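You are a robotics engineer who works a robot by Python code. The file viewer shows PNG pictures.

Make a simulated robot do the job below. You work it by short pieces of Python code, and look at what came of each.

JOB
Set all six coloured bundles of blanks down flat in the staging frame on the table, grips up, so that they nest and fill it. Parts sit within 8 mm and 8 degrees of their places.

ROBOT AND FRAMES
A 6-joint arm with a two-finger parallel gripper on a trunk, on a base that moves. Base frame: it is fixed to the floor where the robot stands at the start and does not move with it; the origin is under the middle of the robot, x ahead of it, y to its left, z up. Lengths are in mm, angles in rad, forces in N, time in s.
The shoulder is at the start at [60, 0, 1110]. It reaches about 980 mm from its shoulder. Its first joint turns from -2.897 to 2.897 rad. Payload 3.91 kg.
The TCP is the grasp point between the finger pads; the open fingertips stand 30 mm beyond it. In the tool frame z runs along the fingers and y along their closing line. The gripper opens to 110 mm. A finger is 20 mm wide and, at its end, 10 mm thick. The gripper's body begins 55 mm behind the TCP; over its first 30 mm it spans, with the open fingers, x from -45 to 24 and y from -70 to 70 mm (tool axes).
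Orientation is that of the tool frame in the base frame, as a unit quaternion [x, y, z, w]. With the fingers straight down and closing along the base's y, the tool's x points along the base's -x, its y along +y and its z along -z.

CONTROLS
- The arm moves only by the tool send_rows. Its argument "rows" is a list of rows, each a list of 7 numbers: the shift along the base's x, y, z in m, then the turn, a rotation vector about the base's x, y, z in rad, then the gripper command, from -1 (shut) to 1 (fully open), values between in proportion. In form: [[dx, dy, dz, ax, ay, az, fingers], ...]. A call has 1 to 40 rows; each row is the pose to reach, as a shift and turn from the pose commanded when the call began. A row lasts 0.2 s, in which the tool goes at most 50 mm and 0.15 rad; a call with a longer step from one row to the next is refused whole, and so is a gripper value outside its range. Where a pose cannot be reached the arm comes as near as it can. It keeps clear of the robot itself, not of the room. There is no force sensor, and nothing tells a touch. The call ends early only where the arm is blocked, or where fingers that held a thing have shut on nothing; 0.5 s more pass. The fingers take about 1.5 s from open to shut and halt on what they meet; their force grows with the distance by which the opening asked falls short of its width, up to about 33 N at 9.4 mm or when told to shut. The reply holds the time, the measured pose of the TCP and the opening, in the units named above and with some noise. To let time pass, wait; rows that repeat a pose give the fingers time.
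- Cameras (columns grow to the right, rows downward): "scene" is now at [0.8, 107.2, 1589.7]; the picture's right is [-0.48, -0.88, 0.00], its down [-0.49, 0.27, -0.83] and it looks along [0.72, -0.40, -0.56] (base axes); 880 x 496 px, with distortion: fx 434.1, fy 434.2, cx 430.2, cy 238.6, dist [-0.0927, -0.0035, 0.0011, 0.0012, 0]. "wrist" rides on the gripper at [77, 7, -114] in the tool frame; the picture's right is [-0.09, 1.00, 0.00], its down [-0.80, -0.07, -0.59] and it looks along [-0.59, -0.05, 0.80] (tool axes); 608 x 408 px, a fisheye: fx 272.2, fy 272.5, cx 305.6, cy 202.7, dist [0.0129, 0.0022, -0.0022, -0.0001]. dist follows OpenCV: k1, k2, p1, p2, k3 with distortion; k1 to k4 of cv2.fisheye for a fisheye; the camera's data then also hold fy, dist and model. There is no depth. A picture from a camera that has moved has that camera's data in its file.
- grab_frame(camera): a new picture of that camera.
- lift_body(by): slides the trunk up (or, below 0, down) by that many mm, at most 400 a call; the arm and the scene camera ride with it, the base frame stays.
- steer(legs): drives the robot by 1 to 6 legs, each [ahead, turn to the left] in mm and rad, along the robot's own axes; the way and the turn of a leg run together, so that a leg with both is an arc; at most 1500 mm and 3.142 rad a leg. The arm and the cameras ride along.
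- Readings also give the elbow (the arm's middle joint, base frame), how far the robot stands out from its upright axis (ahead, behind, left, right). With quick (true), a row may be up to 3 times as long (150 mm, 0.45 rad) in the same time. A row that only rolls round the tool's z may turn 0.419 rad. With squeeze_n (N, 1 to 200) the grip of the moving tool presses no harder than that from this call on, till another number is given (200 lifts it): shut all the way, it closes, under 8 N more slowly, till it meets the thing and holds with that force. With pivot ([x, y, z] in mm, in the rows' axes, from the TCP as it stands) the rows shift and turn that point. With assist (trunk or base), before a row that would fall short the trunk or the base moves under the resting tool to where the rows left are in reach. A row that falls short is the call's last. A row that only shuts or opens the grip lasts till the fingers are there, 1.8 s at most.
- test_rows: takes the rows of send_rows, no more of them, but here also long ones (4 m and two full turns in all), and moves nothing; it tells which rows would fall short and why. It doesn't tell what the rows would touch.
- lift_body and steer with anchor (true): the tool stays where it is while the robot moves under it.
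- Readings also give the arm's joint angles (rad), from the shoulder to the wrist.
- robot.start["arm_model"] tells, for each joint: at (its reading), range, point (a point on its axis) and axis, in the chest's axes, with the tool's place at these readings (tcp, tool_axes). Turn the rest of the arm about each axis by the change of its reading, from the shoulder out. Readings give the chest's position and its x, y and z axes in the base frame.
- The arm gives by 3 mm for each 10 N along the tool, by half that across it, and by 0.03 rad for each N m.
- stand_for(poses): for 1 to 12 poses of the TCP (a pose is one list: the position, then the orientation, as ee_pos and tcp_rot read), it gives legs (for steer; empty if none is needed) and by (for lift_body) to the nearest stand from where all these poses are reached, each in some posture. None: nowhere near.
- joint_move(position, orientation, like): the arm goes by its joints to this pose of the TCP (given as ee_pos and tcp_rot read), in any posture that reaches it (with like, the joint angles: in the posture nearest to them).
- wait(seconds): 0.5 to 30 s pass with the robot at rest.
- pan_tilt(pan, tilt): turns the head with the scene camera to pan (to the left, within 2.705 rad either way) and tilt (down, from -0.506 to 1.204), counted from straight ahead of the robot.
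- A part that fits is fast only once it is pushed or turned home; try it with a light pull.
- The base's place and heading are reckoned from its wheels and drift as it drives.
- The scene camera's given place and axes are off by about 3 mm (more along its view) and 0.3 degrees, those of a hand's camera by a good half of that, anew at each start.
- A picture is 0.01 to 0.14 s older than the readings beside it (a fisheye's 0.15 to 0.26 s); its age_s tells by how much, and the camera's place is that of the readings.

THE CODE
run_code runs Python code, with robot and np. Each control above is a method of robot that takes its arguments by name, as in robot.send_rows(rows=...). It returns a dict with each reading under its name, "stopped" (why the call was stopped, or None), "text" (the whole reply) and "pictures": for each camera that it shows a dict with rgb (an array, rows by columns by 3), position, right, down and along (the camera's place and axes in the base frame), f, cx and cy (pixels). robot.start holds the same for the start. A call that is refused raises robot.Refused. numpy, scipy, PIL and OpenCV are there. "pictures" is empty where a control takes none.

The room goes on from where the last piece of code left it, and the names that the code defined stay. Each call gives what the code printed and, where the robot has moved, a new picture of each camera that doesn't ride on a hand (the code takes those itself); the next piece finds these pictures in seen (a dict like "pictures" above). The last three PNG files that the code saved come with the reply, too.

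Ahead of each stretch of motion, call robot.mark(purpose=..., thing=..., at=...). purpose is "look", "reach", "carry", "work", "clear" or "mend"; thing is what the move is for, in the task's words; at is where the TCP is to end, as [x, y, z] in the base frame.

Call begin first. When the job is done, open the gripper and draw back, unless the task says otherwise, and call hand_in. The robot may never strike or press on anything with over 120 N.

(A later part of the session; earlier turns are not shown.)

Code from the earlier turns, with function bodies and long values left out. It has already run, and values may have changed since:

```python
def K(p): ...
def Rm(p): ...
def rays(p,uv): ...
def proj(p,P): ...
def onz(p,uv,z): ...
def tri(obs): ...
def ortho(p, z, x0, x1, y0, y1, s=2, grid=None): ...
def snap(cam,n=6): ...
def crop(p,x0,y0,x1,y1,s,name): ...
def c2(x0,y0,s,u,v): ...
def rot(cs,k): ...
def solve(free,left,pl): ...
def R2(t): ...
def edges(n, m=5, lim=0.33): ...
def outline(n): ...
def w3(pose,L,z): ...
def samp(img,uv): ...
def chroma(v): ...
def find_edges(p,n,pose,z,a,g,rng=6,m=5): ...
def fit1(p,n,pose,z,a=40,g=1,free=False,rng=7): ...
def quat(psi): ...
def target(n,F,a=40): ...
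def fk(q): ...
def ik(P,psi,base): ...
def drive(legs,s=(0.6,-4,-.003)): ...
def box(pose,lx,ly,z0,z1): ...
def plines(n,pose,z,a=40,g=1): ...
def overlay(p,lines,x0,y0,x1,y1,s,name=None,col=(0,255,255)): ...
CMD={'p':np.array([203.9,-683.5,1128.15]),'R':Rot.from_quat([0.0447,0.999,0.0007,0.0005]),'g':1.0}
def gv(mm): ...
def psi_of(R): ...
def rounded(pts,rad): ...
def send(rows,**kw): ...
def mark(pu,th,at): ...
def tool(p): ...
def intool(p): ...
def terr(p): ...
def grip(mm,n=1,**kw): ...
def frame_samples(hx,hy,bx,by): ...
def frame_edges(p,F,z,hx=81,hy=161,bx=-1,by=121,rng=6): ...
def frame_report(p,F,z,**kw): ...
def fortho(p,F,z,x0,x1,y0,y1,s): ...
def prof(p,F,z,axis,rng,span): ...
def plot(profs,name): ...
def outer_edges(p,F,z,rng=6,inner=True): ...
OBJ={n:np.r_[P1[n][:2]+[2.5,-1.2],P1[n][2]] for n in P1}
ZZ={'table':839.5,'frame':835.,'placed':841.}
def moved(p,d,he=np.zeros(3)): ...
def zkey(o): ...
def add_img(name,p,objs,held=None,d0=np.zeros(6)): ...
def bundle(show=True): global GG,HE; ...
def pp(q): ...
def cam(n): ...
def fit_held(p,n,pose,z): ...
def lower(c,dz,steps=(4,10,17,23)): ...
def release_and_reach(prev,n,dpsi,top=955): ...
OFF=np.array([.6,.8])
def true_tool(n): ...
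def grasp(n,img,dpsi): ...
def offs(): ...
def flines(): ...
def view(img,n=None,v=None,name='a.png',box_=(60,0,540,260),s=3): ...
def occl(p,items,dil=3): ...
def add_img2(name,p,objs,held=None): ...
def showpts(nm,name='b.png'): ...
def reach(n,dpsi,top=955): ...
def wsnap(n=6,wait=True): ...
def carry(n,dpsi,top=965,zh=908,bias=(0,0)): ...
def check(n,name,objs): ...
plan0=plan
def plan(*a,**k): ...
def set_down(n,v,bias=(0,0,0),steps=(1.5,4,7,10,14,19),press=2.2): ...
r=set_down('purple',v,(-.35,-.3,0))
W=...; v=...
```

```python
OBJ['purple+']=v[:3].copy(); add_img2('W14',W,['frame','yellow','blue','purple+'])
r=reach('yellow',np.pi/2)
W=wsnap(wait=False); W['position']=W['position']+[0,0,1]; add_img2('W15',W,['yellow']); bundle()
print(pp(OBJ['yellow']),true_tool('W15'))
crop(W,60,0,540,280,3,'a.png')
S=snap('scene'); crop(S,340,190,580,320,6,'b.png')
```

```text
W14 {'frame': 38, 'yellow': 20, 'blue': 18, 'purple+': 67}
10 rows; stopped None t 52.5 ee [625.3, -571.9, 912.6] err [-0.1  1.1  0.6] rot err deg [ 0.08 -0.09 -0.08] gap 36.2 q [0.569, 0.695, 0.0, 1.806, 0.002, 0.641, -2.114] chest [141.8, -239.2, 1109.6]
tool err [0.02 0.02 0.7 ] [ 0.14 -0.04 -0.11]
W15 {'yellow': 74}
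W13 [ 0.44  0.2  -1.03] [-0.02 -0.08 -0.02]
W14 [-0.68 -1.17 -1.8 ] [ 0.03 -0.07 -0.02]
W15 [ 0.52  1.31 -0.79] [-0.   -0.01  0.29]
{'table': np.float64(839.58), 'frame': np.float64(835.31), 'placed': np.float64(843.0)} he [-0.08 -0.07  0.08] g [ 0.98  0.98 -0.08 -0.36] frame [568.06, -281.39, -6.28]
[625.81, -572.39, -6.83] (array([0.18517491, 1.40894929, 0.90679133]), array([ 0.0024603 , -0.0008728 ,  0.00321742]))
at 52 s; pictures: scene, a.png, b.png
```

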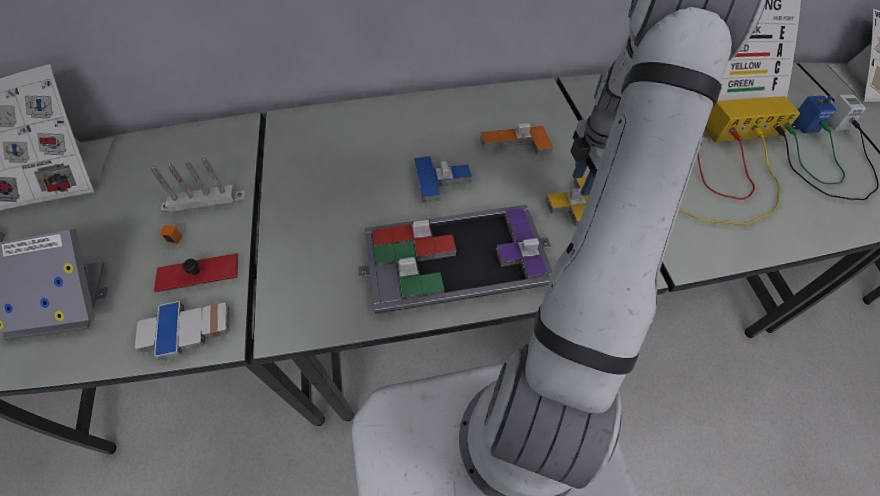

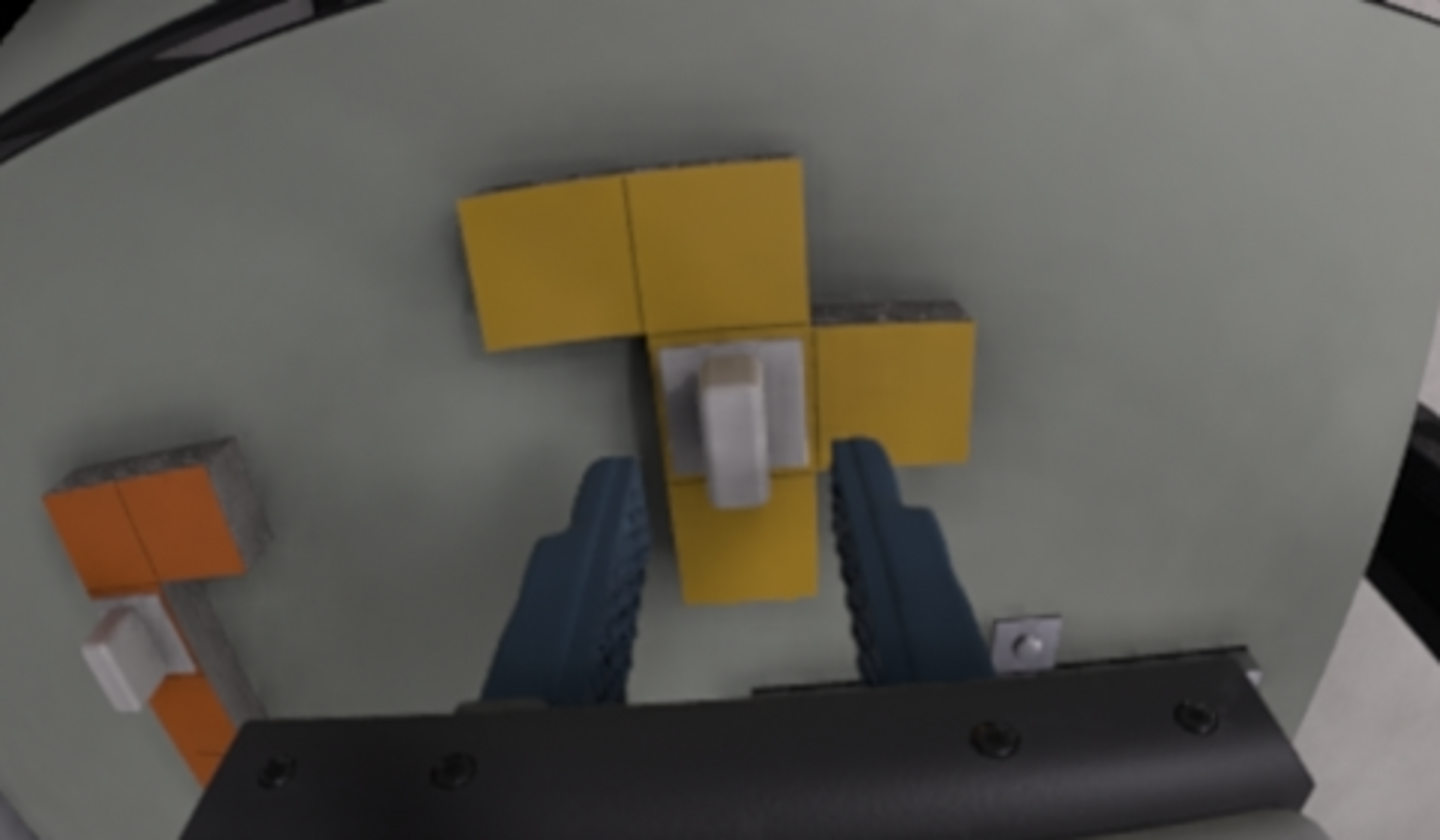

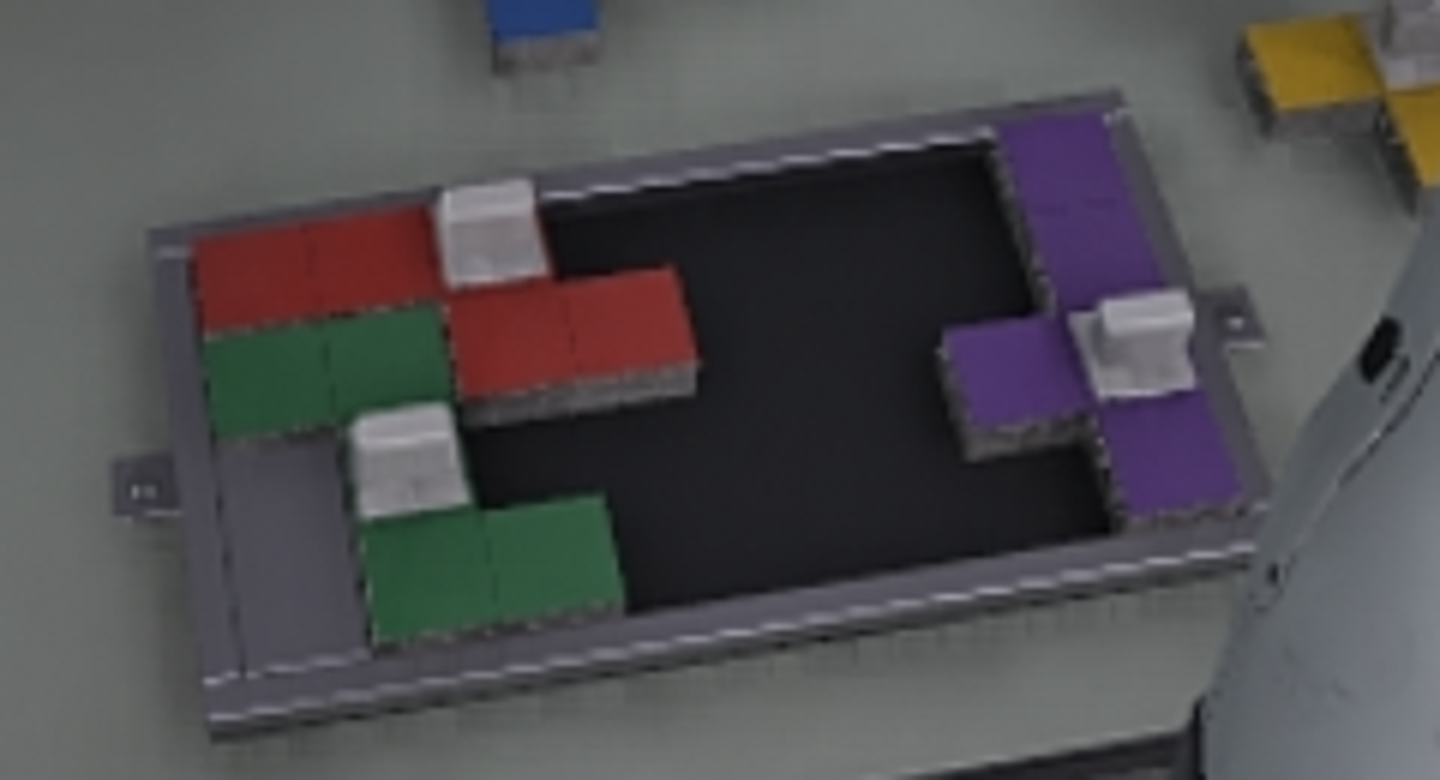

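```python
add_img2('S2',S,['frame','green+','red+','purple+','blue','orange']); bundle(); offs()
grasp('yellow','W15',np.pi/2)
r=carry('yellow',np.pi/2,zh=907,bias=(1.3,.6))
v=check('yellow','W16',['frame','green+','red+','blue'])
```

```text
S2 {'frame': 10, 'green+': 70, 'red+': 70, 'purple+': 77, 'blue': 70, 'orange': 70}
W14 [-0.52 -0.82 -1.73] [ 0.02 -0.03 -0.08]
W15 [ 0.54  1.38 -0.79] [ 0.   -0.02  0.29]
S2 [1.76 2.55 0.74] [-0.11  0.06 -0.  ]
{'table': np.float64(839.56), 'frame': np.float64(835.3), 'placed': np.float64(842.92)} he [-0.09 -0.07  0.08] g [ 0.97  0.95 -0.07 -0.33] frame [568.09, -281.52, -6.27]
  off green+ [0.7, 0.29, 0.11]
  off red+ [1.74, 0.34, 0.15]
  off purple+ [0.54, -0.26, -0.17]
5 rows; stopped None t 54.5 ee [626.2, -573.7, 876.8] err [0.6 0.1 1.7] rot err deg [0.09 0.08 0.21] gap 13.4 q [0.572, 0.77, 0.0, 1.799, 0.003, 0.574, -2.115] chest [141.9, -239.2, 1109.6]
14 rows; stopped None t 57.7 ee [552.0, -259.7, 908.1] err [0.8 0.1 1.1] rot err deg [ 0.   -0.   -0.05] gap 13.2 q [-0.045, 0.443, 0.0, 2.4, -0.003, 0.298, -1.499] chest [141.9, -239.2, 1109.6]
tool err [0.8  0.01 1.47] [-0.11 -0.04 -0.16]
W16 {'frame': 85, 'green+': 8, 'red+': 16, 'blue': 70}
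held yellow [551.96, -258.85, -6.64] z 872.8 tilt [-0.22 -0.9 ] 72 0.08
W15 [ 0.56  1.28 -0.72] [ 0.   -0.02  0.29]
S2 [1.22 2.3  0.49] [-0.11  0.03  0.02]
W16 [-0.13  0.77 -0.78] [-0.08 -0.06 -0.03]
{'table': np.float64(839.62), 'frame': np.float64(835.5), 'placed': np.float64(842.93)} he [-0.09 -0.06  0.09] g [ 0.97  0.94  0.   -0.28] frame [568.11, -281.6, -6.28]
held yellow [551.84, -258.5, -6.55] z 871.82 tilt [-0.39 -0.95] 72 0.08
held off (frame axes) [1.31, 1.18, -0.28]
  off green+ [0.58, 0.21, 0.11]
  off red+ [1.64, 0.29, 0.2]
  off purple+ [0.56, -0.32, -0.14]
at 58 s; pictures: scene, a.png, b.png
```

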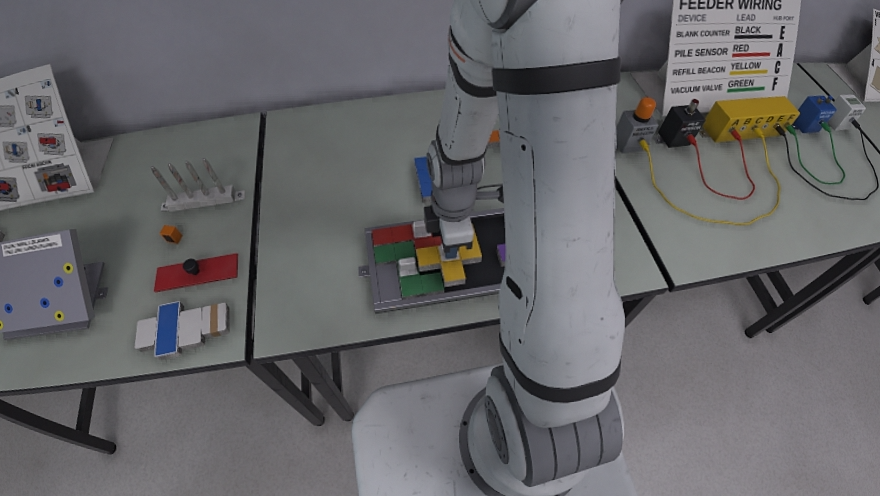

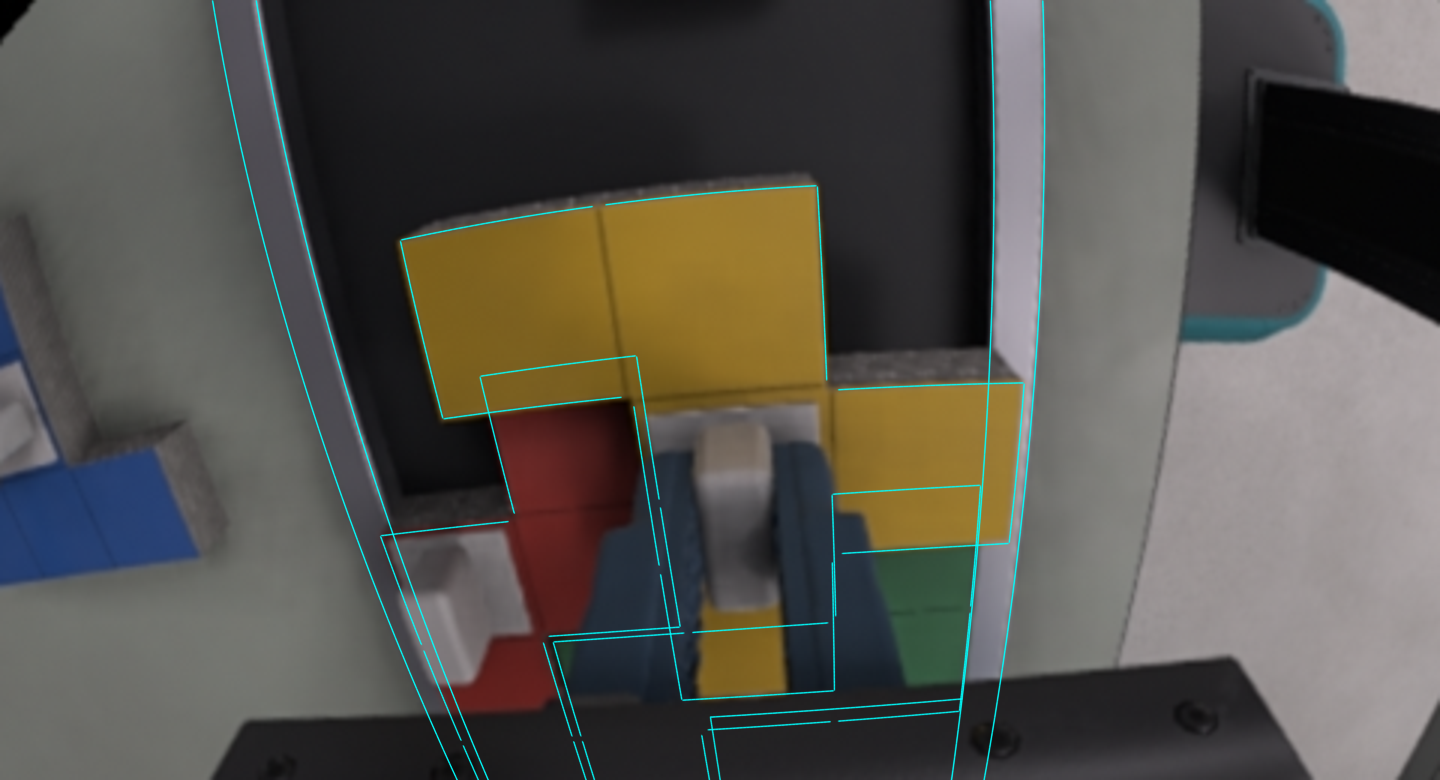

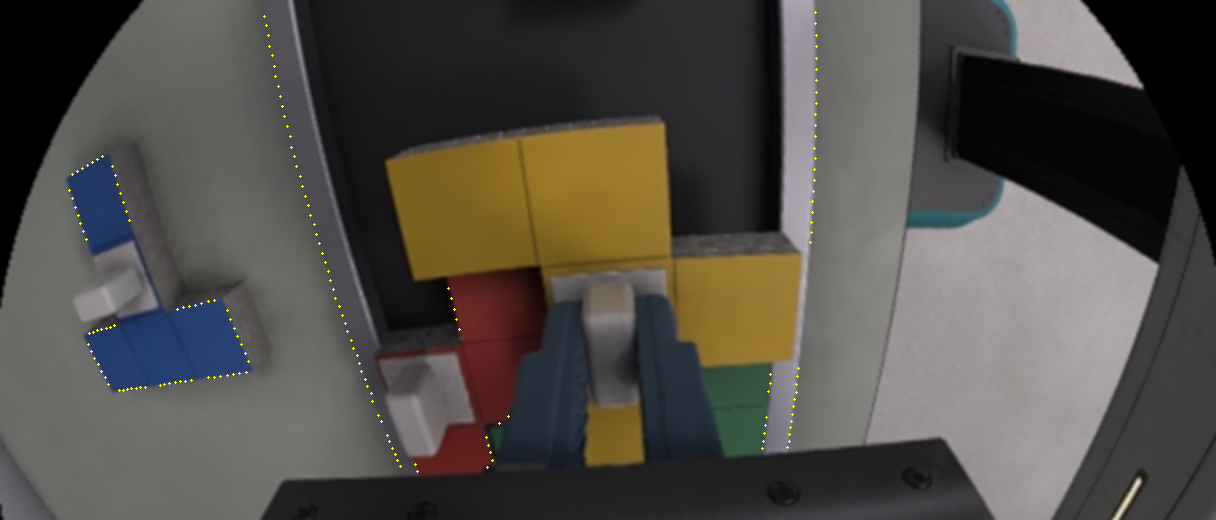

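```python
def place(n,v,bias,name,objs):
    r=set_down(n,v,bias,steps=(1.5,4,7,10,13,16,20,25))
    if abs(r['ee_pos'][2]-CMD['p'][2])<5.5 and not r['stopped']:
        mark('clear',n+' bundle of blanks',CMD['p']); grip(36)
        W=wsnap(wait=False); F=OBJ['frame']; OBJ[n+'+']=target(n,F)
        add_img2(name,W,objs+[n+'+']); bundle(); fit_held(cam(name),n,OBJ[n+'+'],843); offs(); view(name); showpts(name)
    else: return check(n,name,objs)
v=place('yellow',v,(.45,.45,0),'W17',['frame','green+','red+','blue'])
```

```text
9 rows; stopped None t 60.3 ee [551.0, -259.9, 878.2] err [0.8 0.5 2.3] rot err deg [ 0.   -0.    0.15] gap 13.4 q [-0.045, 0.527, 0.0, 2.398, -0.003, 0.216, -1.511] chest [141.5, -239.2, 1109.8]
1 rows; stopped None t 61.2 ee [551.5, -259.5, 875.9] err [ 1.3  0.9 -0. ] rot err deg [ 0.   -0.    0.15] gap 36.2 q [-0.045, 0.532, 0.0, 2.4, -0.003, 0.209, -1.51] chest [141.9, -239.1, 1109.6]
tool err [-0.99  0.51  0.54] [-0.11  0.01  0.19]
W17 {'frame': 81, 'red+': 9, 'blue': 70, 'yellow+': 62}
S2 [0.94 2.08 0.49] [-0.1   0.02  0.03]
W16 [-0.26  0.71 -0.74] [-0.08 -0.06 -0.02]
W17 [ 1.21  0.82 -0.4 ] [-0.02  0.   -0.08]
{'table': np.float64(839.63), 'frame': np.float64(835.52), 'placed': np.float64(842.96)} he [-0.1  -0.06  0.09] g [ 0.97  0.94 -0.   -0.29] frame [567.99, -281.66, -6.27]
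held yellow [551.07, -258.95, -5.72] z 842.61 tilt [-1.25 -0.04] 76 0.05
  off green+ [0.6, 0.19, 0.1]
  off red+ [1.61, 0.24, 0.18]
  off purple+ [0.56, -0.34, -0.14]
  off yellow+ [0.84, 0.81, 0.6]
at 61 s; pictures: scene, a.png, b.png
```

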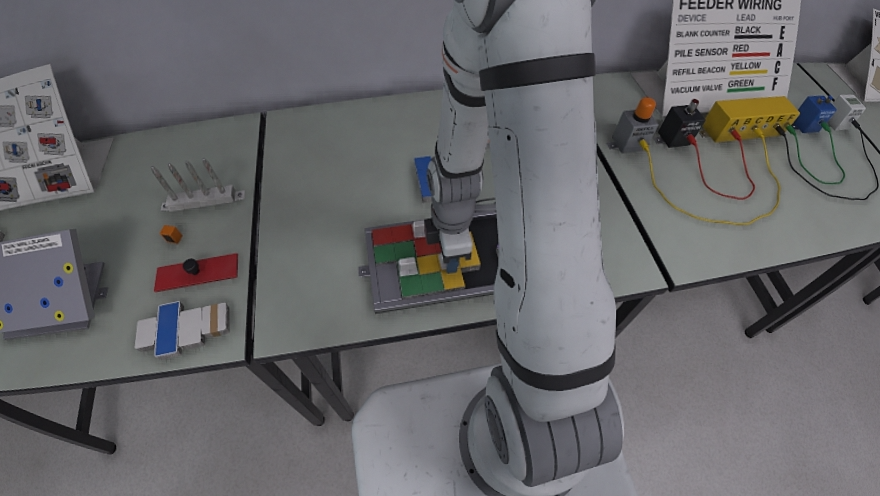

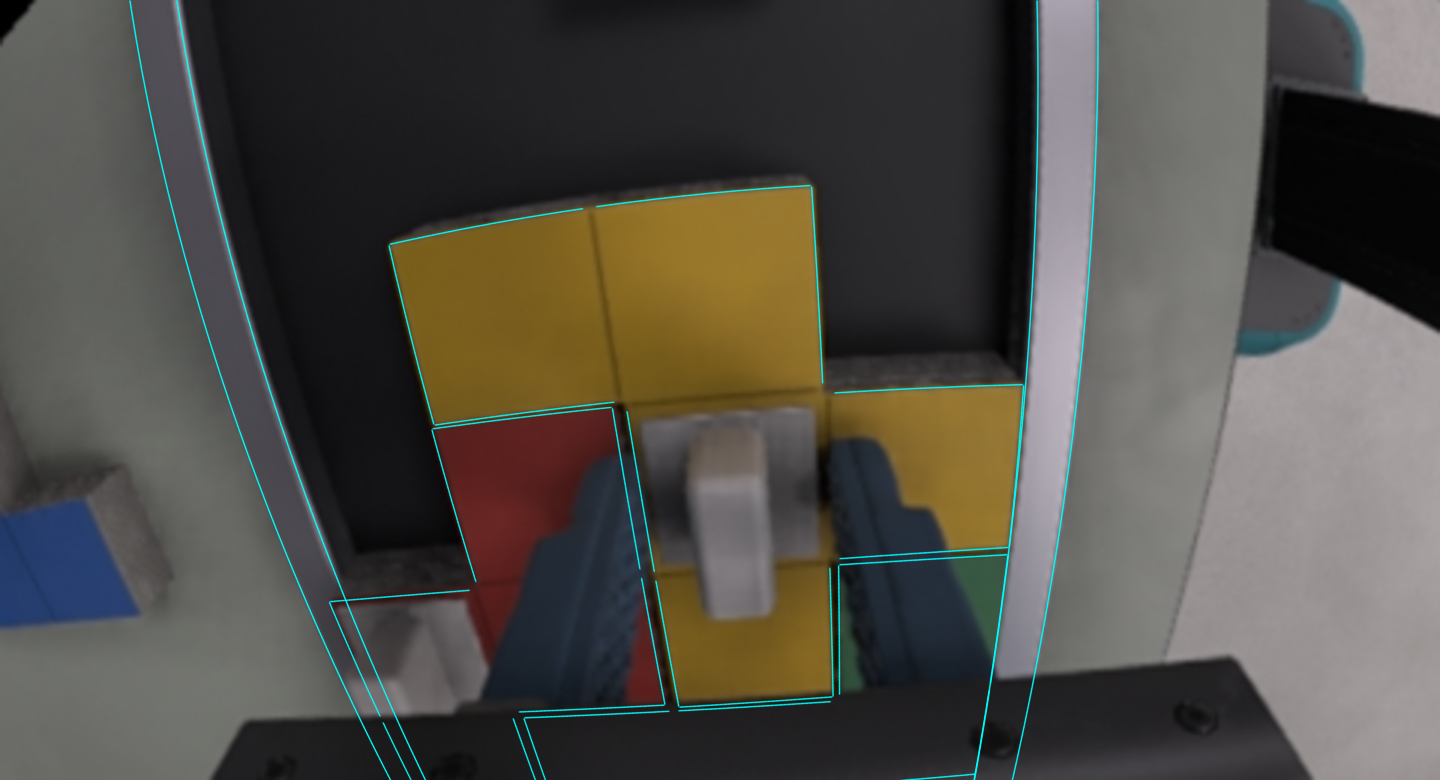

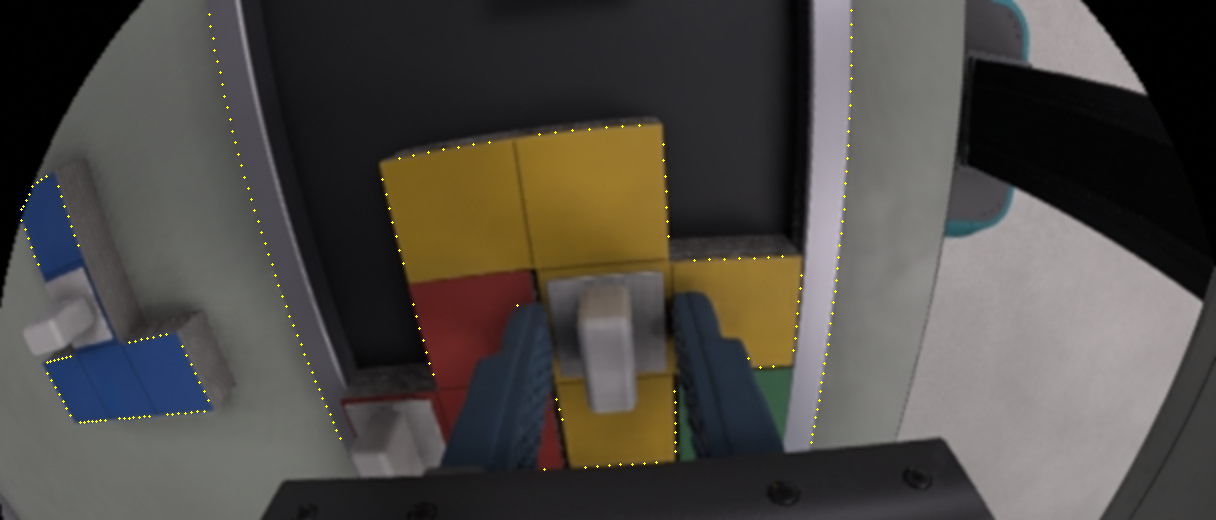

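```python
r=reach('orange',np.pi/2)
W=wsnap(wait=False); W['position']=W['position']+[0,0,1]; add_img2('W18',W,['orange'])
S=snap('scene'); add_img2('S3',S,['frame','green+','red+','yellow+','blue']); bundle(); offs()
print(pp(OBJ['orange']),true_tool('W18'))
crop(W,60,0,540,280,3,'a.png'); crop(S,340,190,580,320,6,'b.png')
```

```text
15 rows; stopped None t 64.5 ee [846.6, -543.4, 913.9] err [1.2 0.  1.9] rot err deg [-0.32  0.02  0.06] gap 36.2 q [0.344, 1.073, 0.0, 1.012, -0.003, 1.054, -1.874] chest [142.0, -239.2, 1109.6]
tool err [0.09 0.14 1.15] [-0.33  0.05  0.1 ]
W18 {'orange': 70}
S3 {'frame': 18, 'green+': 70, 'red+': 56, 'yellow+': 63, 'blue': 70}
W17 [ 1.18  0.99 -0.43] [-0.04  0.01 -0.11]
W18 [ 0.72 -0.06  0.74] [ 0.06 -0.04 -0.  ]
S3 [ 0.54  0.92 -0.62] [-0.05 -0.04  0.06]
{'table': np.float64(839.55), 'frame': np.float64(835.51), 'placed': np.float64(842.89)} he [-0.09 -0.05  0.08] g [ 0.97  0.92  0.02 -0.3 ] frame [567.94, -281.63, -6.29]
  off green+ [0.57, 0.1, 0.09]
  off red+ [1.61, 0.19, 0.21]
  off purple+ [0.57, -0.43, -0.13]
  off yellow+ [0.95, 0.93, 0.54]
[845.96, -542.73, -7.46] (array([0.90257871, 0.19973637, 2.98095632]), array([-4.70346752e-03,  9.38712881e-05,  1.63120475e-03]))
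at 65 s; pictures: scene, a.png, b.png
```

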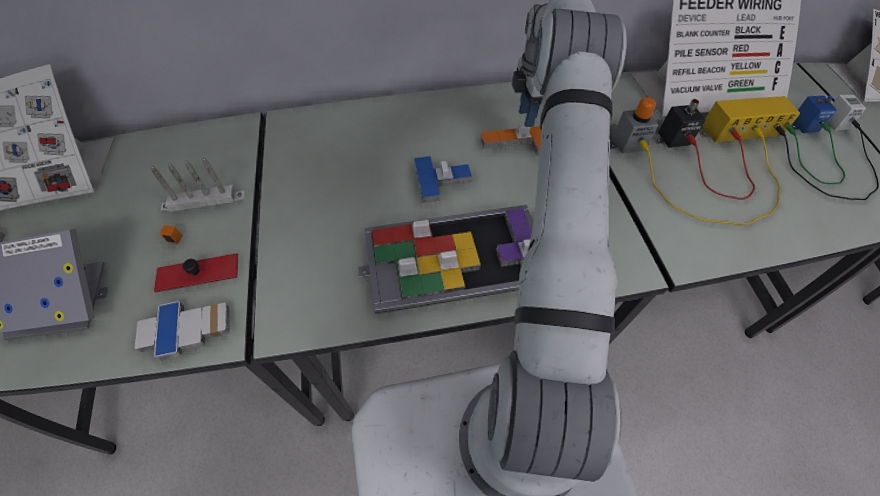

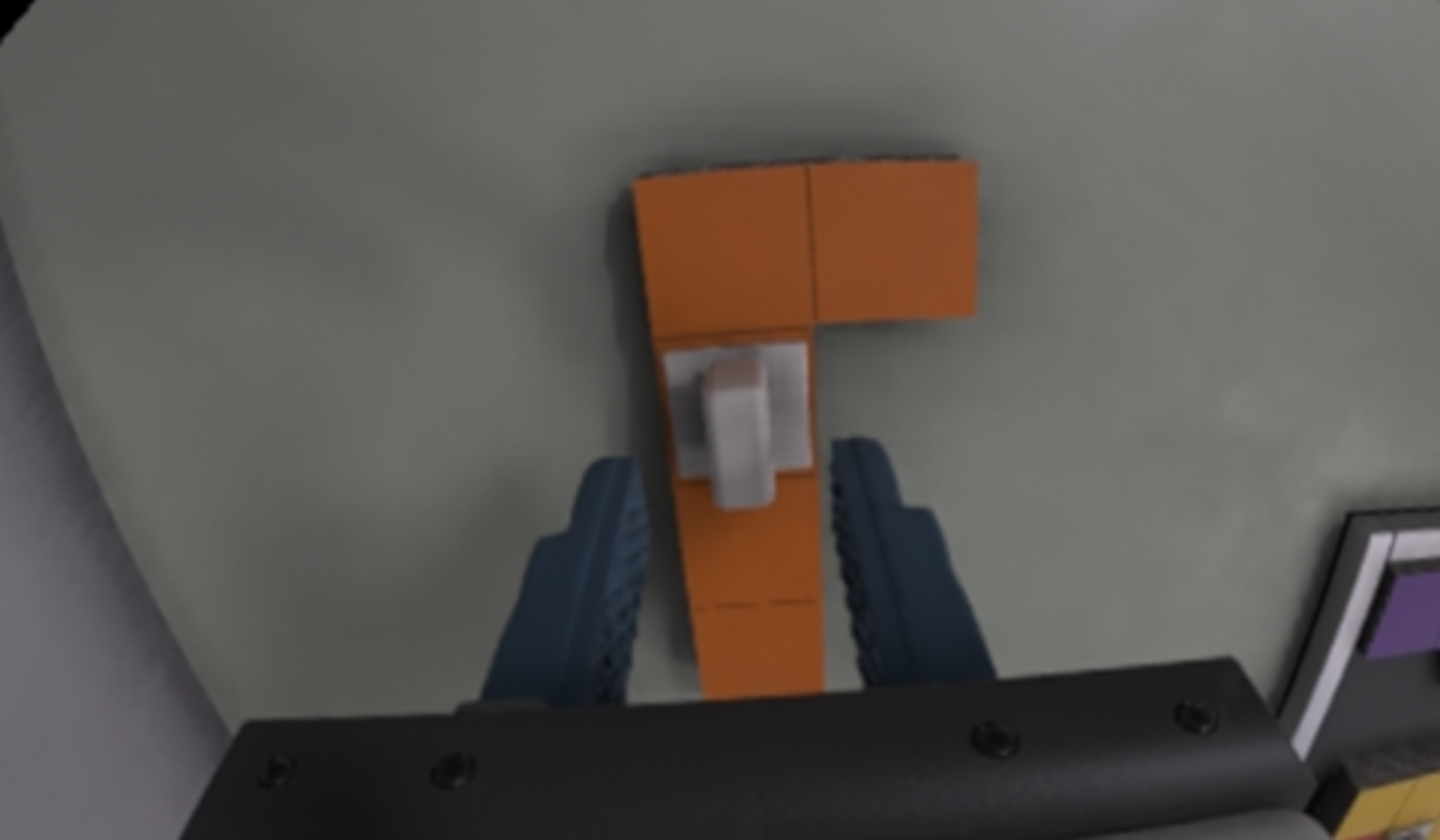

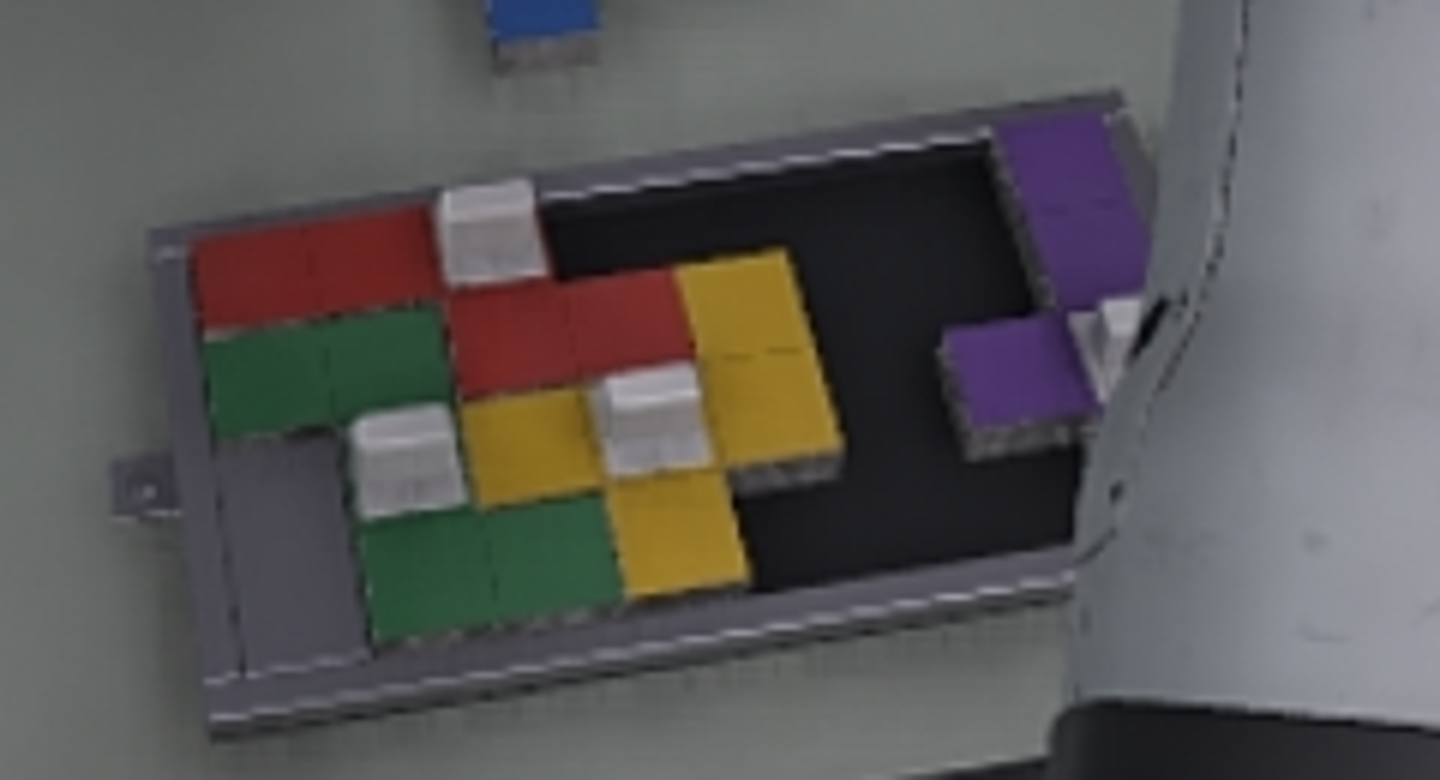

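```python
grasp('orange','W18',np.pi/2)
r=carry('orange',np.pi/2,zh=906,bias=(1.6,0))
v=check('orange','W19',['frame','yellow+','purple+','blue'])
```

```text
5 rows; stopped None t 66.3 ee [844.3, -541.9, 874.1] err [-0.8  1.   0. ] rot err deg [-0.32  0.02  0.17] gap 13.4 q [0.344, 1.124, 0.0, 1.018, -0.005, 0.998, -1.874] chest [142.0, -239.2, 1109.6]
13 rows; stopped None t 69.3 ee [622.0, -349.4, 905.6] err [ 0.  -0.6 -0.4] rot err deg [ 0.15 -0.17 -0.04] gap 13.0 q [0.155, 0.555, 0.0, 2.15, 0.003, 0.435, -1.709] chest [142.0, -239.2, 1109.6]
tool err [ 0.42 -0.03  0.01] [-0.01 -0.07  0.01]
W19 {'frame': 48, 'yellow+': 33, 'purple+': 48, 'blue': 49}
held orange [622.34, -349.02, -6.34] z 871.48 tilt [1.19 0.15] 45 0.03
W18 [ 0.72 -0.08  0.71] [ 0.06 -0.04 -0.  ]
S3 [ 0.39  0.54 -0.27] [-0.03 -0.04  0.08]
W19 [0.44 0.19 0.3 ] [ 0.01 -0.   -0.07]
{'table': np.float64(839.49), 'frame': np.float64(835.49), 'placed': np.float64(842.85)} he [-0.09 -0.04  0.08] g [ 0.96  0.92  0.01 -0.3 ] frame [567.89, -281.65, -6.29]
held orange [622.73, -349.03, -6.32] z 871.64 tilt [1.09 0.15] 45 0.03
held off (frame axes) [1.89, -0.98, -0.04]
  off green+ [0.57, 0.08, 0.08]
  off red+ [1.62, 0.18, 0.2]
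  off purple+ [0.58, -0.33, -0.15]
  off yellow+ [0.92, 0.83, 0.52]
at 70 s; pictures: scene, a.png, b.png
```

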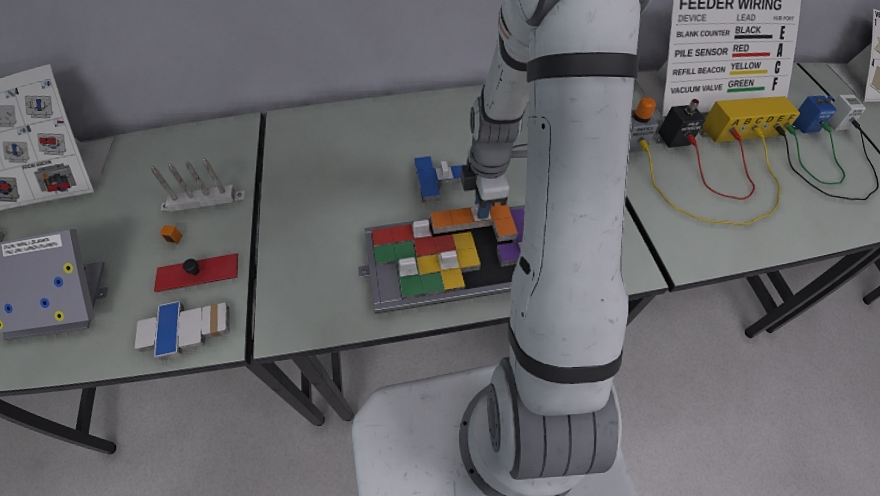

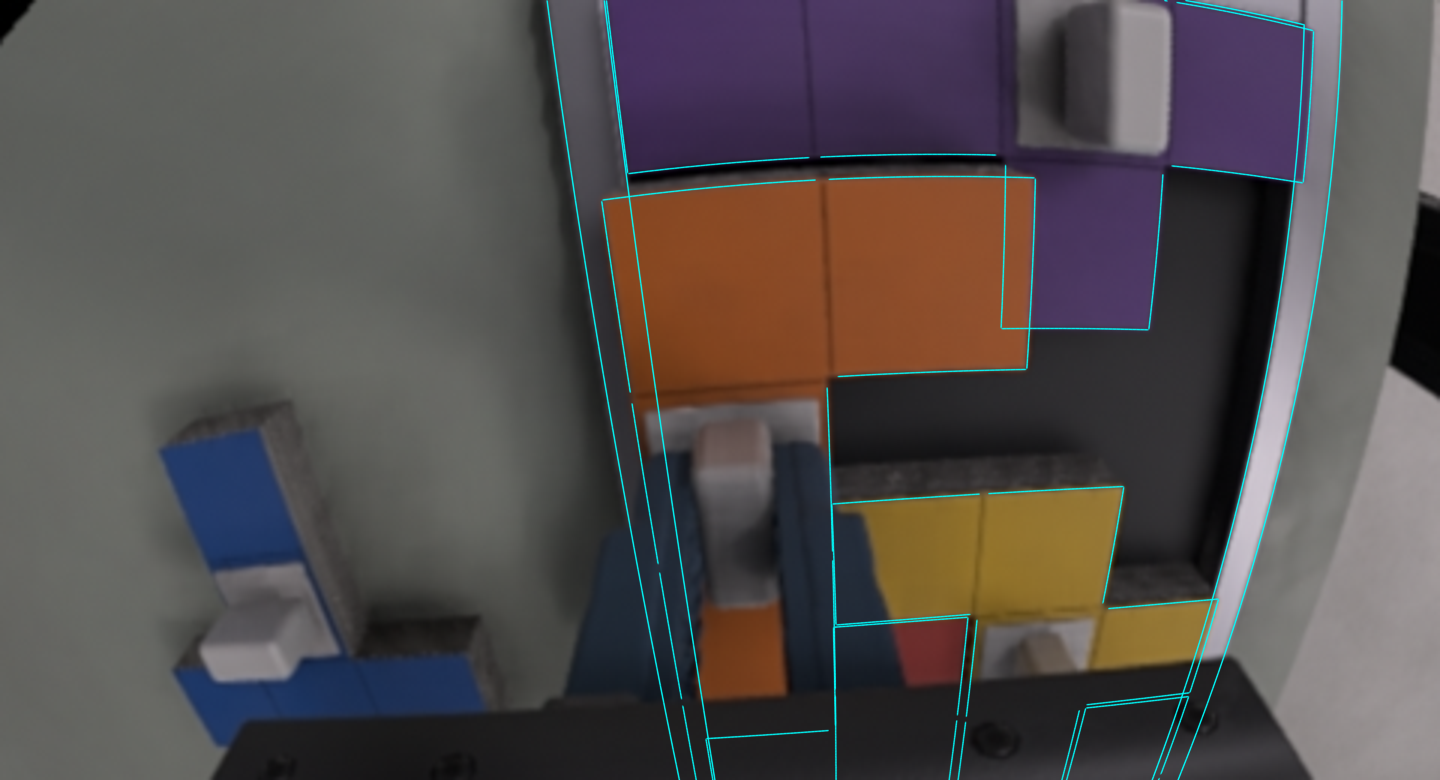

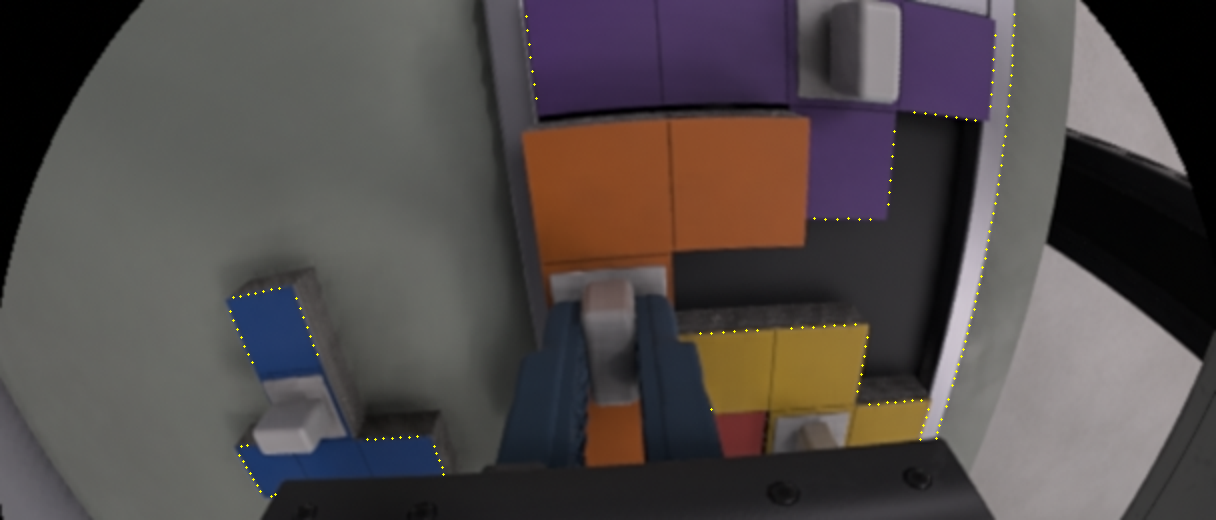

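```python
def insert(n,prof_,name,objs,dth=0):
    F=OBJ['frame']; rows=[[*[float(x) for x in R2(F[2])@np.array([a,b])/1000],-z/1000,0,0,float(np.radians(dth)),-1] for a,b,z in prof_]
    mark('carry',n+' bundle of blanks',CMD['p']+np.array(rows[-1][:3])*1000)
    r=send(rows)
    if abs(r['ee_pos'][2]-CMD['p'][2])<5.5 and not r['stopped']:
        mark('clear',n+' bundle of blanks',CMD['p']); grip(36)
        W=wsnap(wait=False); OBJ[n+'+']=target(n,F)
        add_img2(name,W,objs+[n+'+']); bundle(); fit_held(cam(name),n,OBJ[n+'+'],843); offs(); view(name); showpts(name)
    else: return check(n,name,objs)
dz=float(v[3]-ZZ['placed']+2.2)
v=insert('orange',[(-.3,.4,1.5),(-.4,.5,4),(-.4,.5,7),(-.8,.5,9.5),(-1.4,.5,11.5),(-1.5,.5,13.5),(-1.5,.5,16),(-1.4,.5,20),(-1.3,.5,25),(-1.2,.5,dz)],'W20',['frame','yellow+','purple+','blue'])
```

```text
10 rows; stopped None t 72.1 ee [620.4, -348.6, 877.1] err [-0.5 -0.4  2.1] rot err deg [ 0.08 -0.09 -0.04] gap 13.3 q [0.154, 0.62, 0.0, 2.15, 0.0, 0.37, -1.703] chest [141.6, -239.2, 1109.7]
1 rows; stopped None t 72.9 ee [620.5, -348.0, 874.9] err [-0.4  0.2 -0.1] rot err deg [ 0.08 -0.09 -0.04] gap 36.2 q [0.154, 0.625, 0.0, 2.152, 0.0, 0.365, -1.703] chest [142.1, -239.2, 1109.4]
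tool err [-0.02  0.61  0.97] [-0.02 -0.   -0.03]
W20 {'frame': 35, 'yellow+': 17, 'purple+': 55, 'blue': 33, 'orange+': 47}
S3 [ 0.3   0.46 -0.09] [-0.02 -0.03  0.07]
W19 [0.35 0.19 0.31] [ 0.01 -0.01 -0.07]
W20 [ 0.92 -0.29 -0.29] [-0.06  0.03 -0.04]
{'table': np.float64(839.46), 'frame': np.float64(835.45), 'placed': np.float64(842.87)} he [-0.09 -0.04  0.07] g [ 0.95  0.91 -0.02 -0.32] frame [567.83, -281.62, -6.29]
held orange [620.76, -348.62, -6.28] z 844.39 tilt [1.21 0.32] 59 0.05
  off green+ [0.58, 0.09, 0.08]
  off red+ [1.61, 0.18, 0.19]
  off purple+ [0.57, -0.31, -0.13]
  off yellow+ [0.89, 0.82, 0.5]
  off orange+ [0.08, -0.78, -0.32]
at 73 s; pictures: scene, a.png, b.png
```

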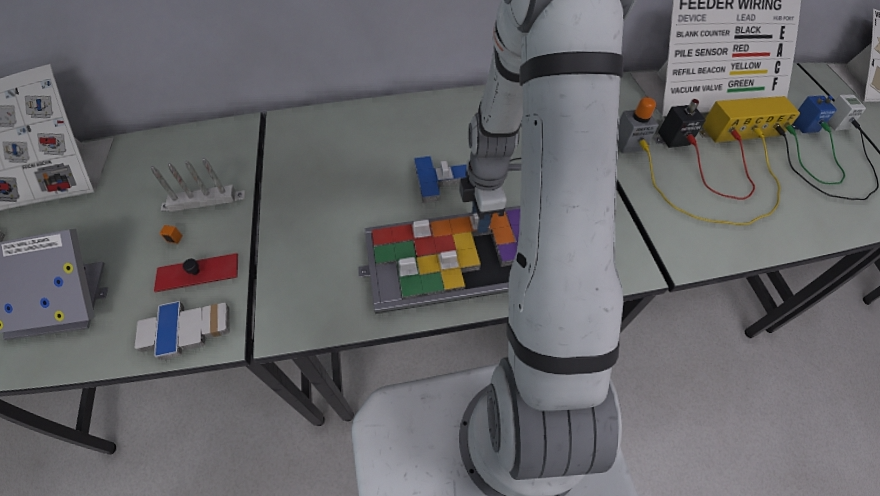

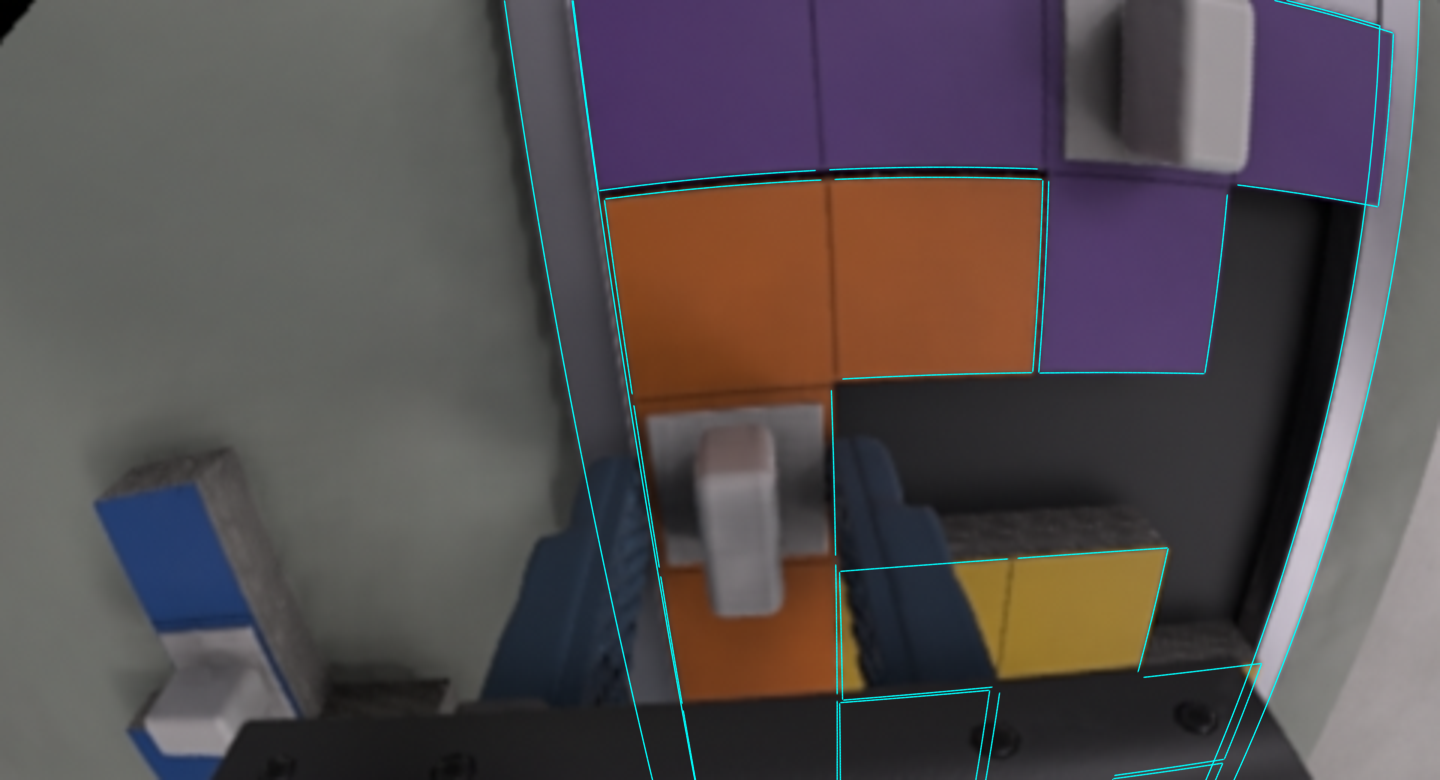

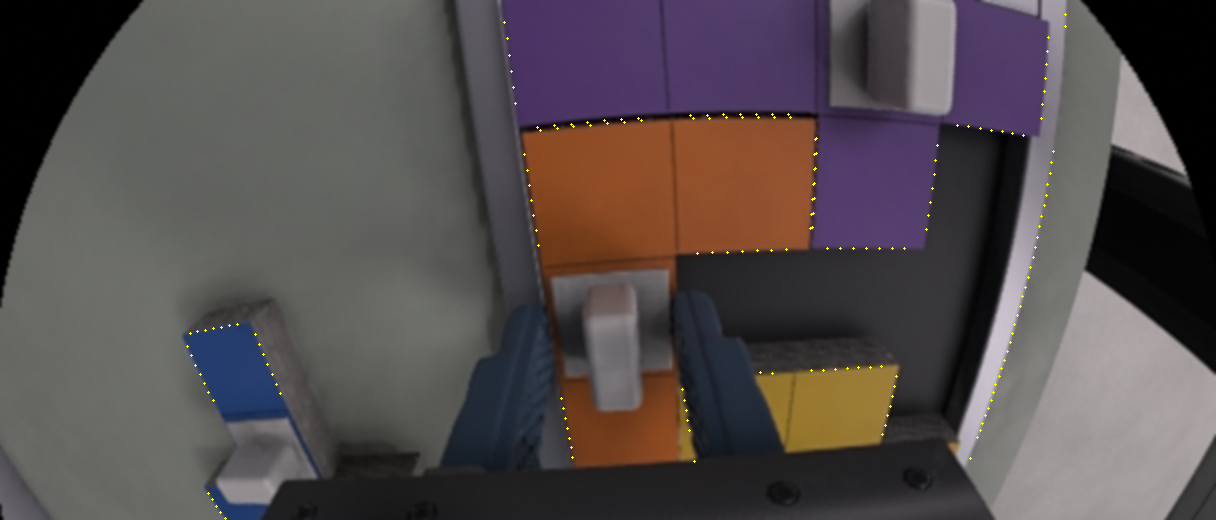

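```python
r=reach('blue',0.)
W=wsnap(wait=False); W['position']=W['position']+[0,0,1]; add_img2('W21',W,['blue']); bundle(); offs()
S=snap('scene')
print(pp(OBJ['blue']),true_tool('W21'))
crop(W,60,0,540,280,3,'a.png'); crop(S,340,190,580,320,6,'b.png')
```

```text
16 rows; stopped None t 76.5 ee [772.8, -321.5, 911.9] err [ 0.5 -0.1 -0.1] rot err deg [-0.35 -0.1  -0.07] gap 36.2 q [0.044, 0.768, 0.0, 1.658, -0.005, 0.717, -0.016] chest [141.0, -239.0, 1110.3]
tool err [ 1.23 -1.15 -0.09] [-0.25  0.05 -0.12]
W21 {'blue': 56}
W19 [0.34 0.12 0.3 ] [ 0.01 -0.01 -0.08]
W20 [ 0.91 -0.36 -0.3 ] [-0.06  0.03 -0.04]
W21 [0.05 1.13 0.03] [ 0.03 -0.02  0.04]
{'table': np.float64(839.46), 'frame': np.float64(835.45), 'placed': np.float64(842.87)} he [-0.09 -0.04  0.06] g [ 0.95  0.92 -0.02 -0.32] frame [567.83, -281.69, -6.3]
  off green+ [0.58, 0.09, 0.08]
  off red+ [1.61, 0.18, 0.19]
  off purple+ [0.57, -0.31, -0.13]
  off yellow+ [0.89, 0.82, 0.5]
  off orange+ [0.09, -0.78, -0.32]
[772.86, -320.72, -6.47] (array([1.3320919 , 0.10157695, 0.95254664]), array([-0.00377365,  0.00043094, -0.00129799]))
at 77 s; pictures: scene, a.png, b.png
```

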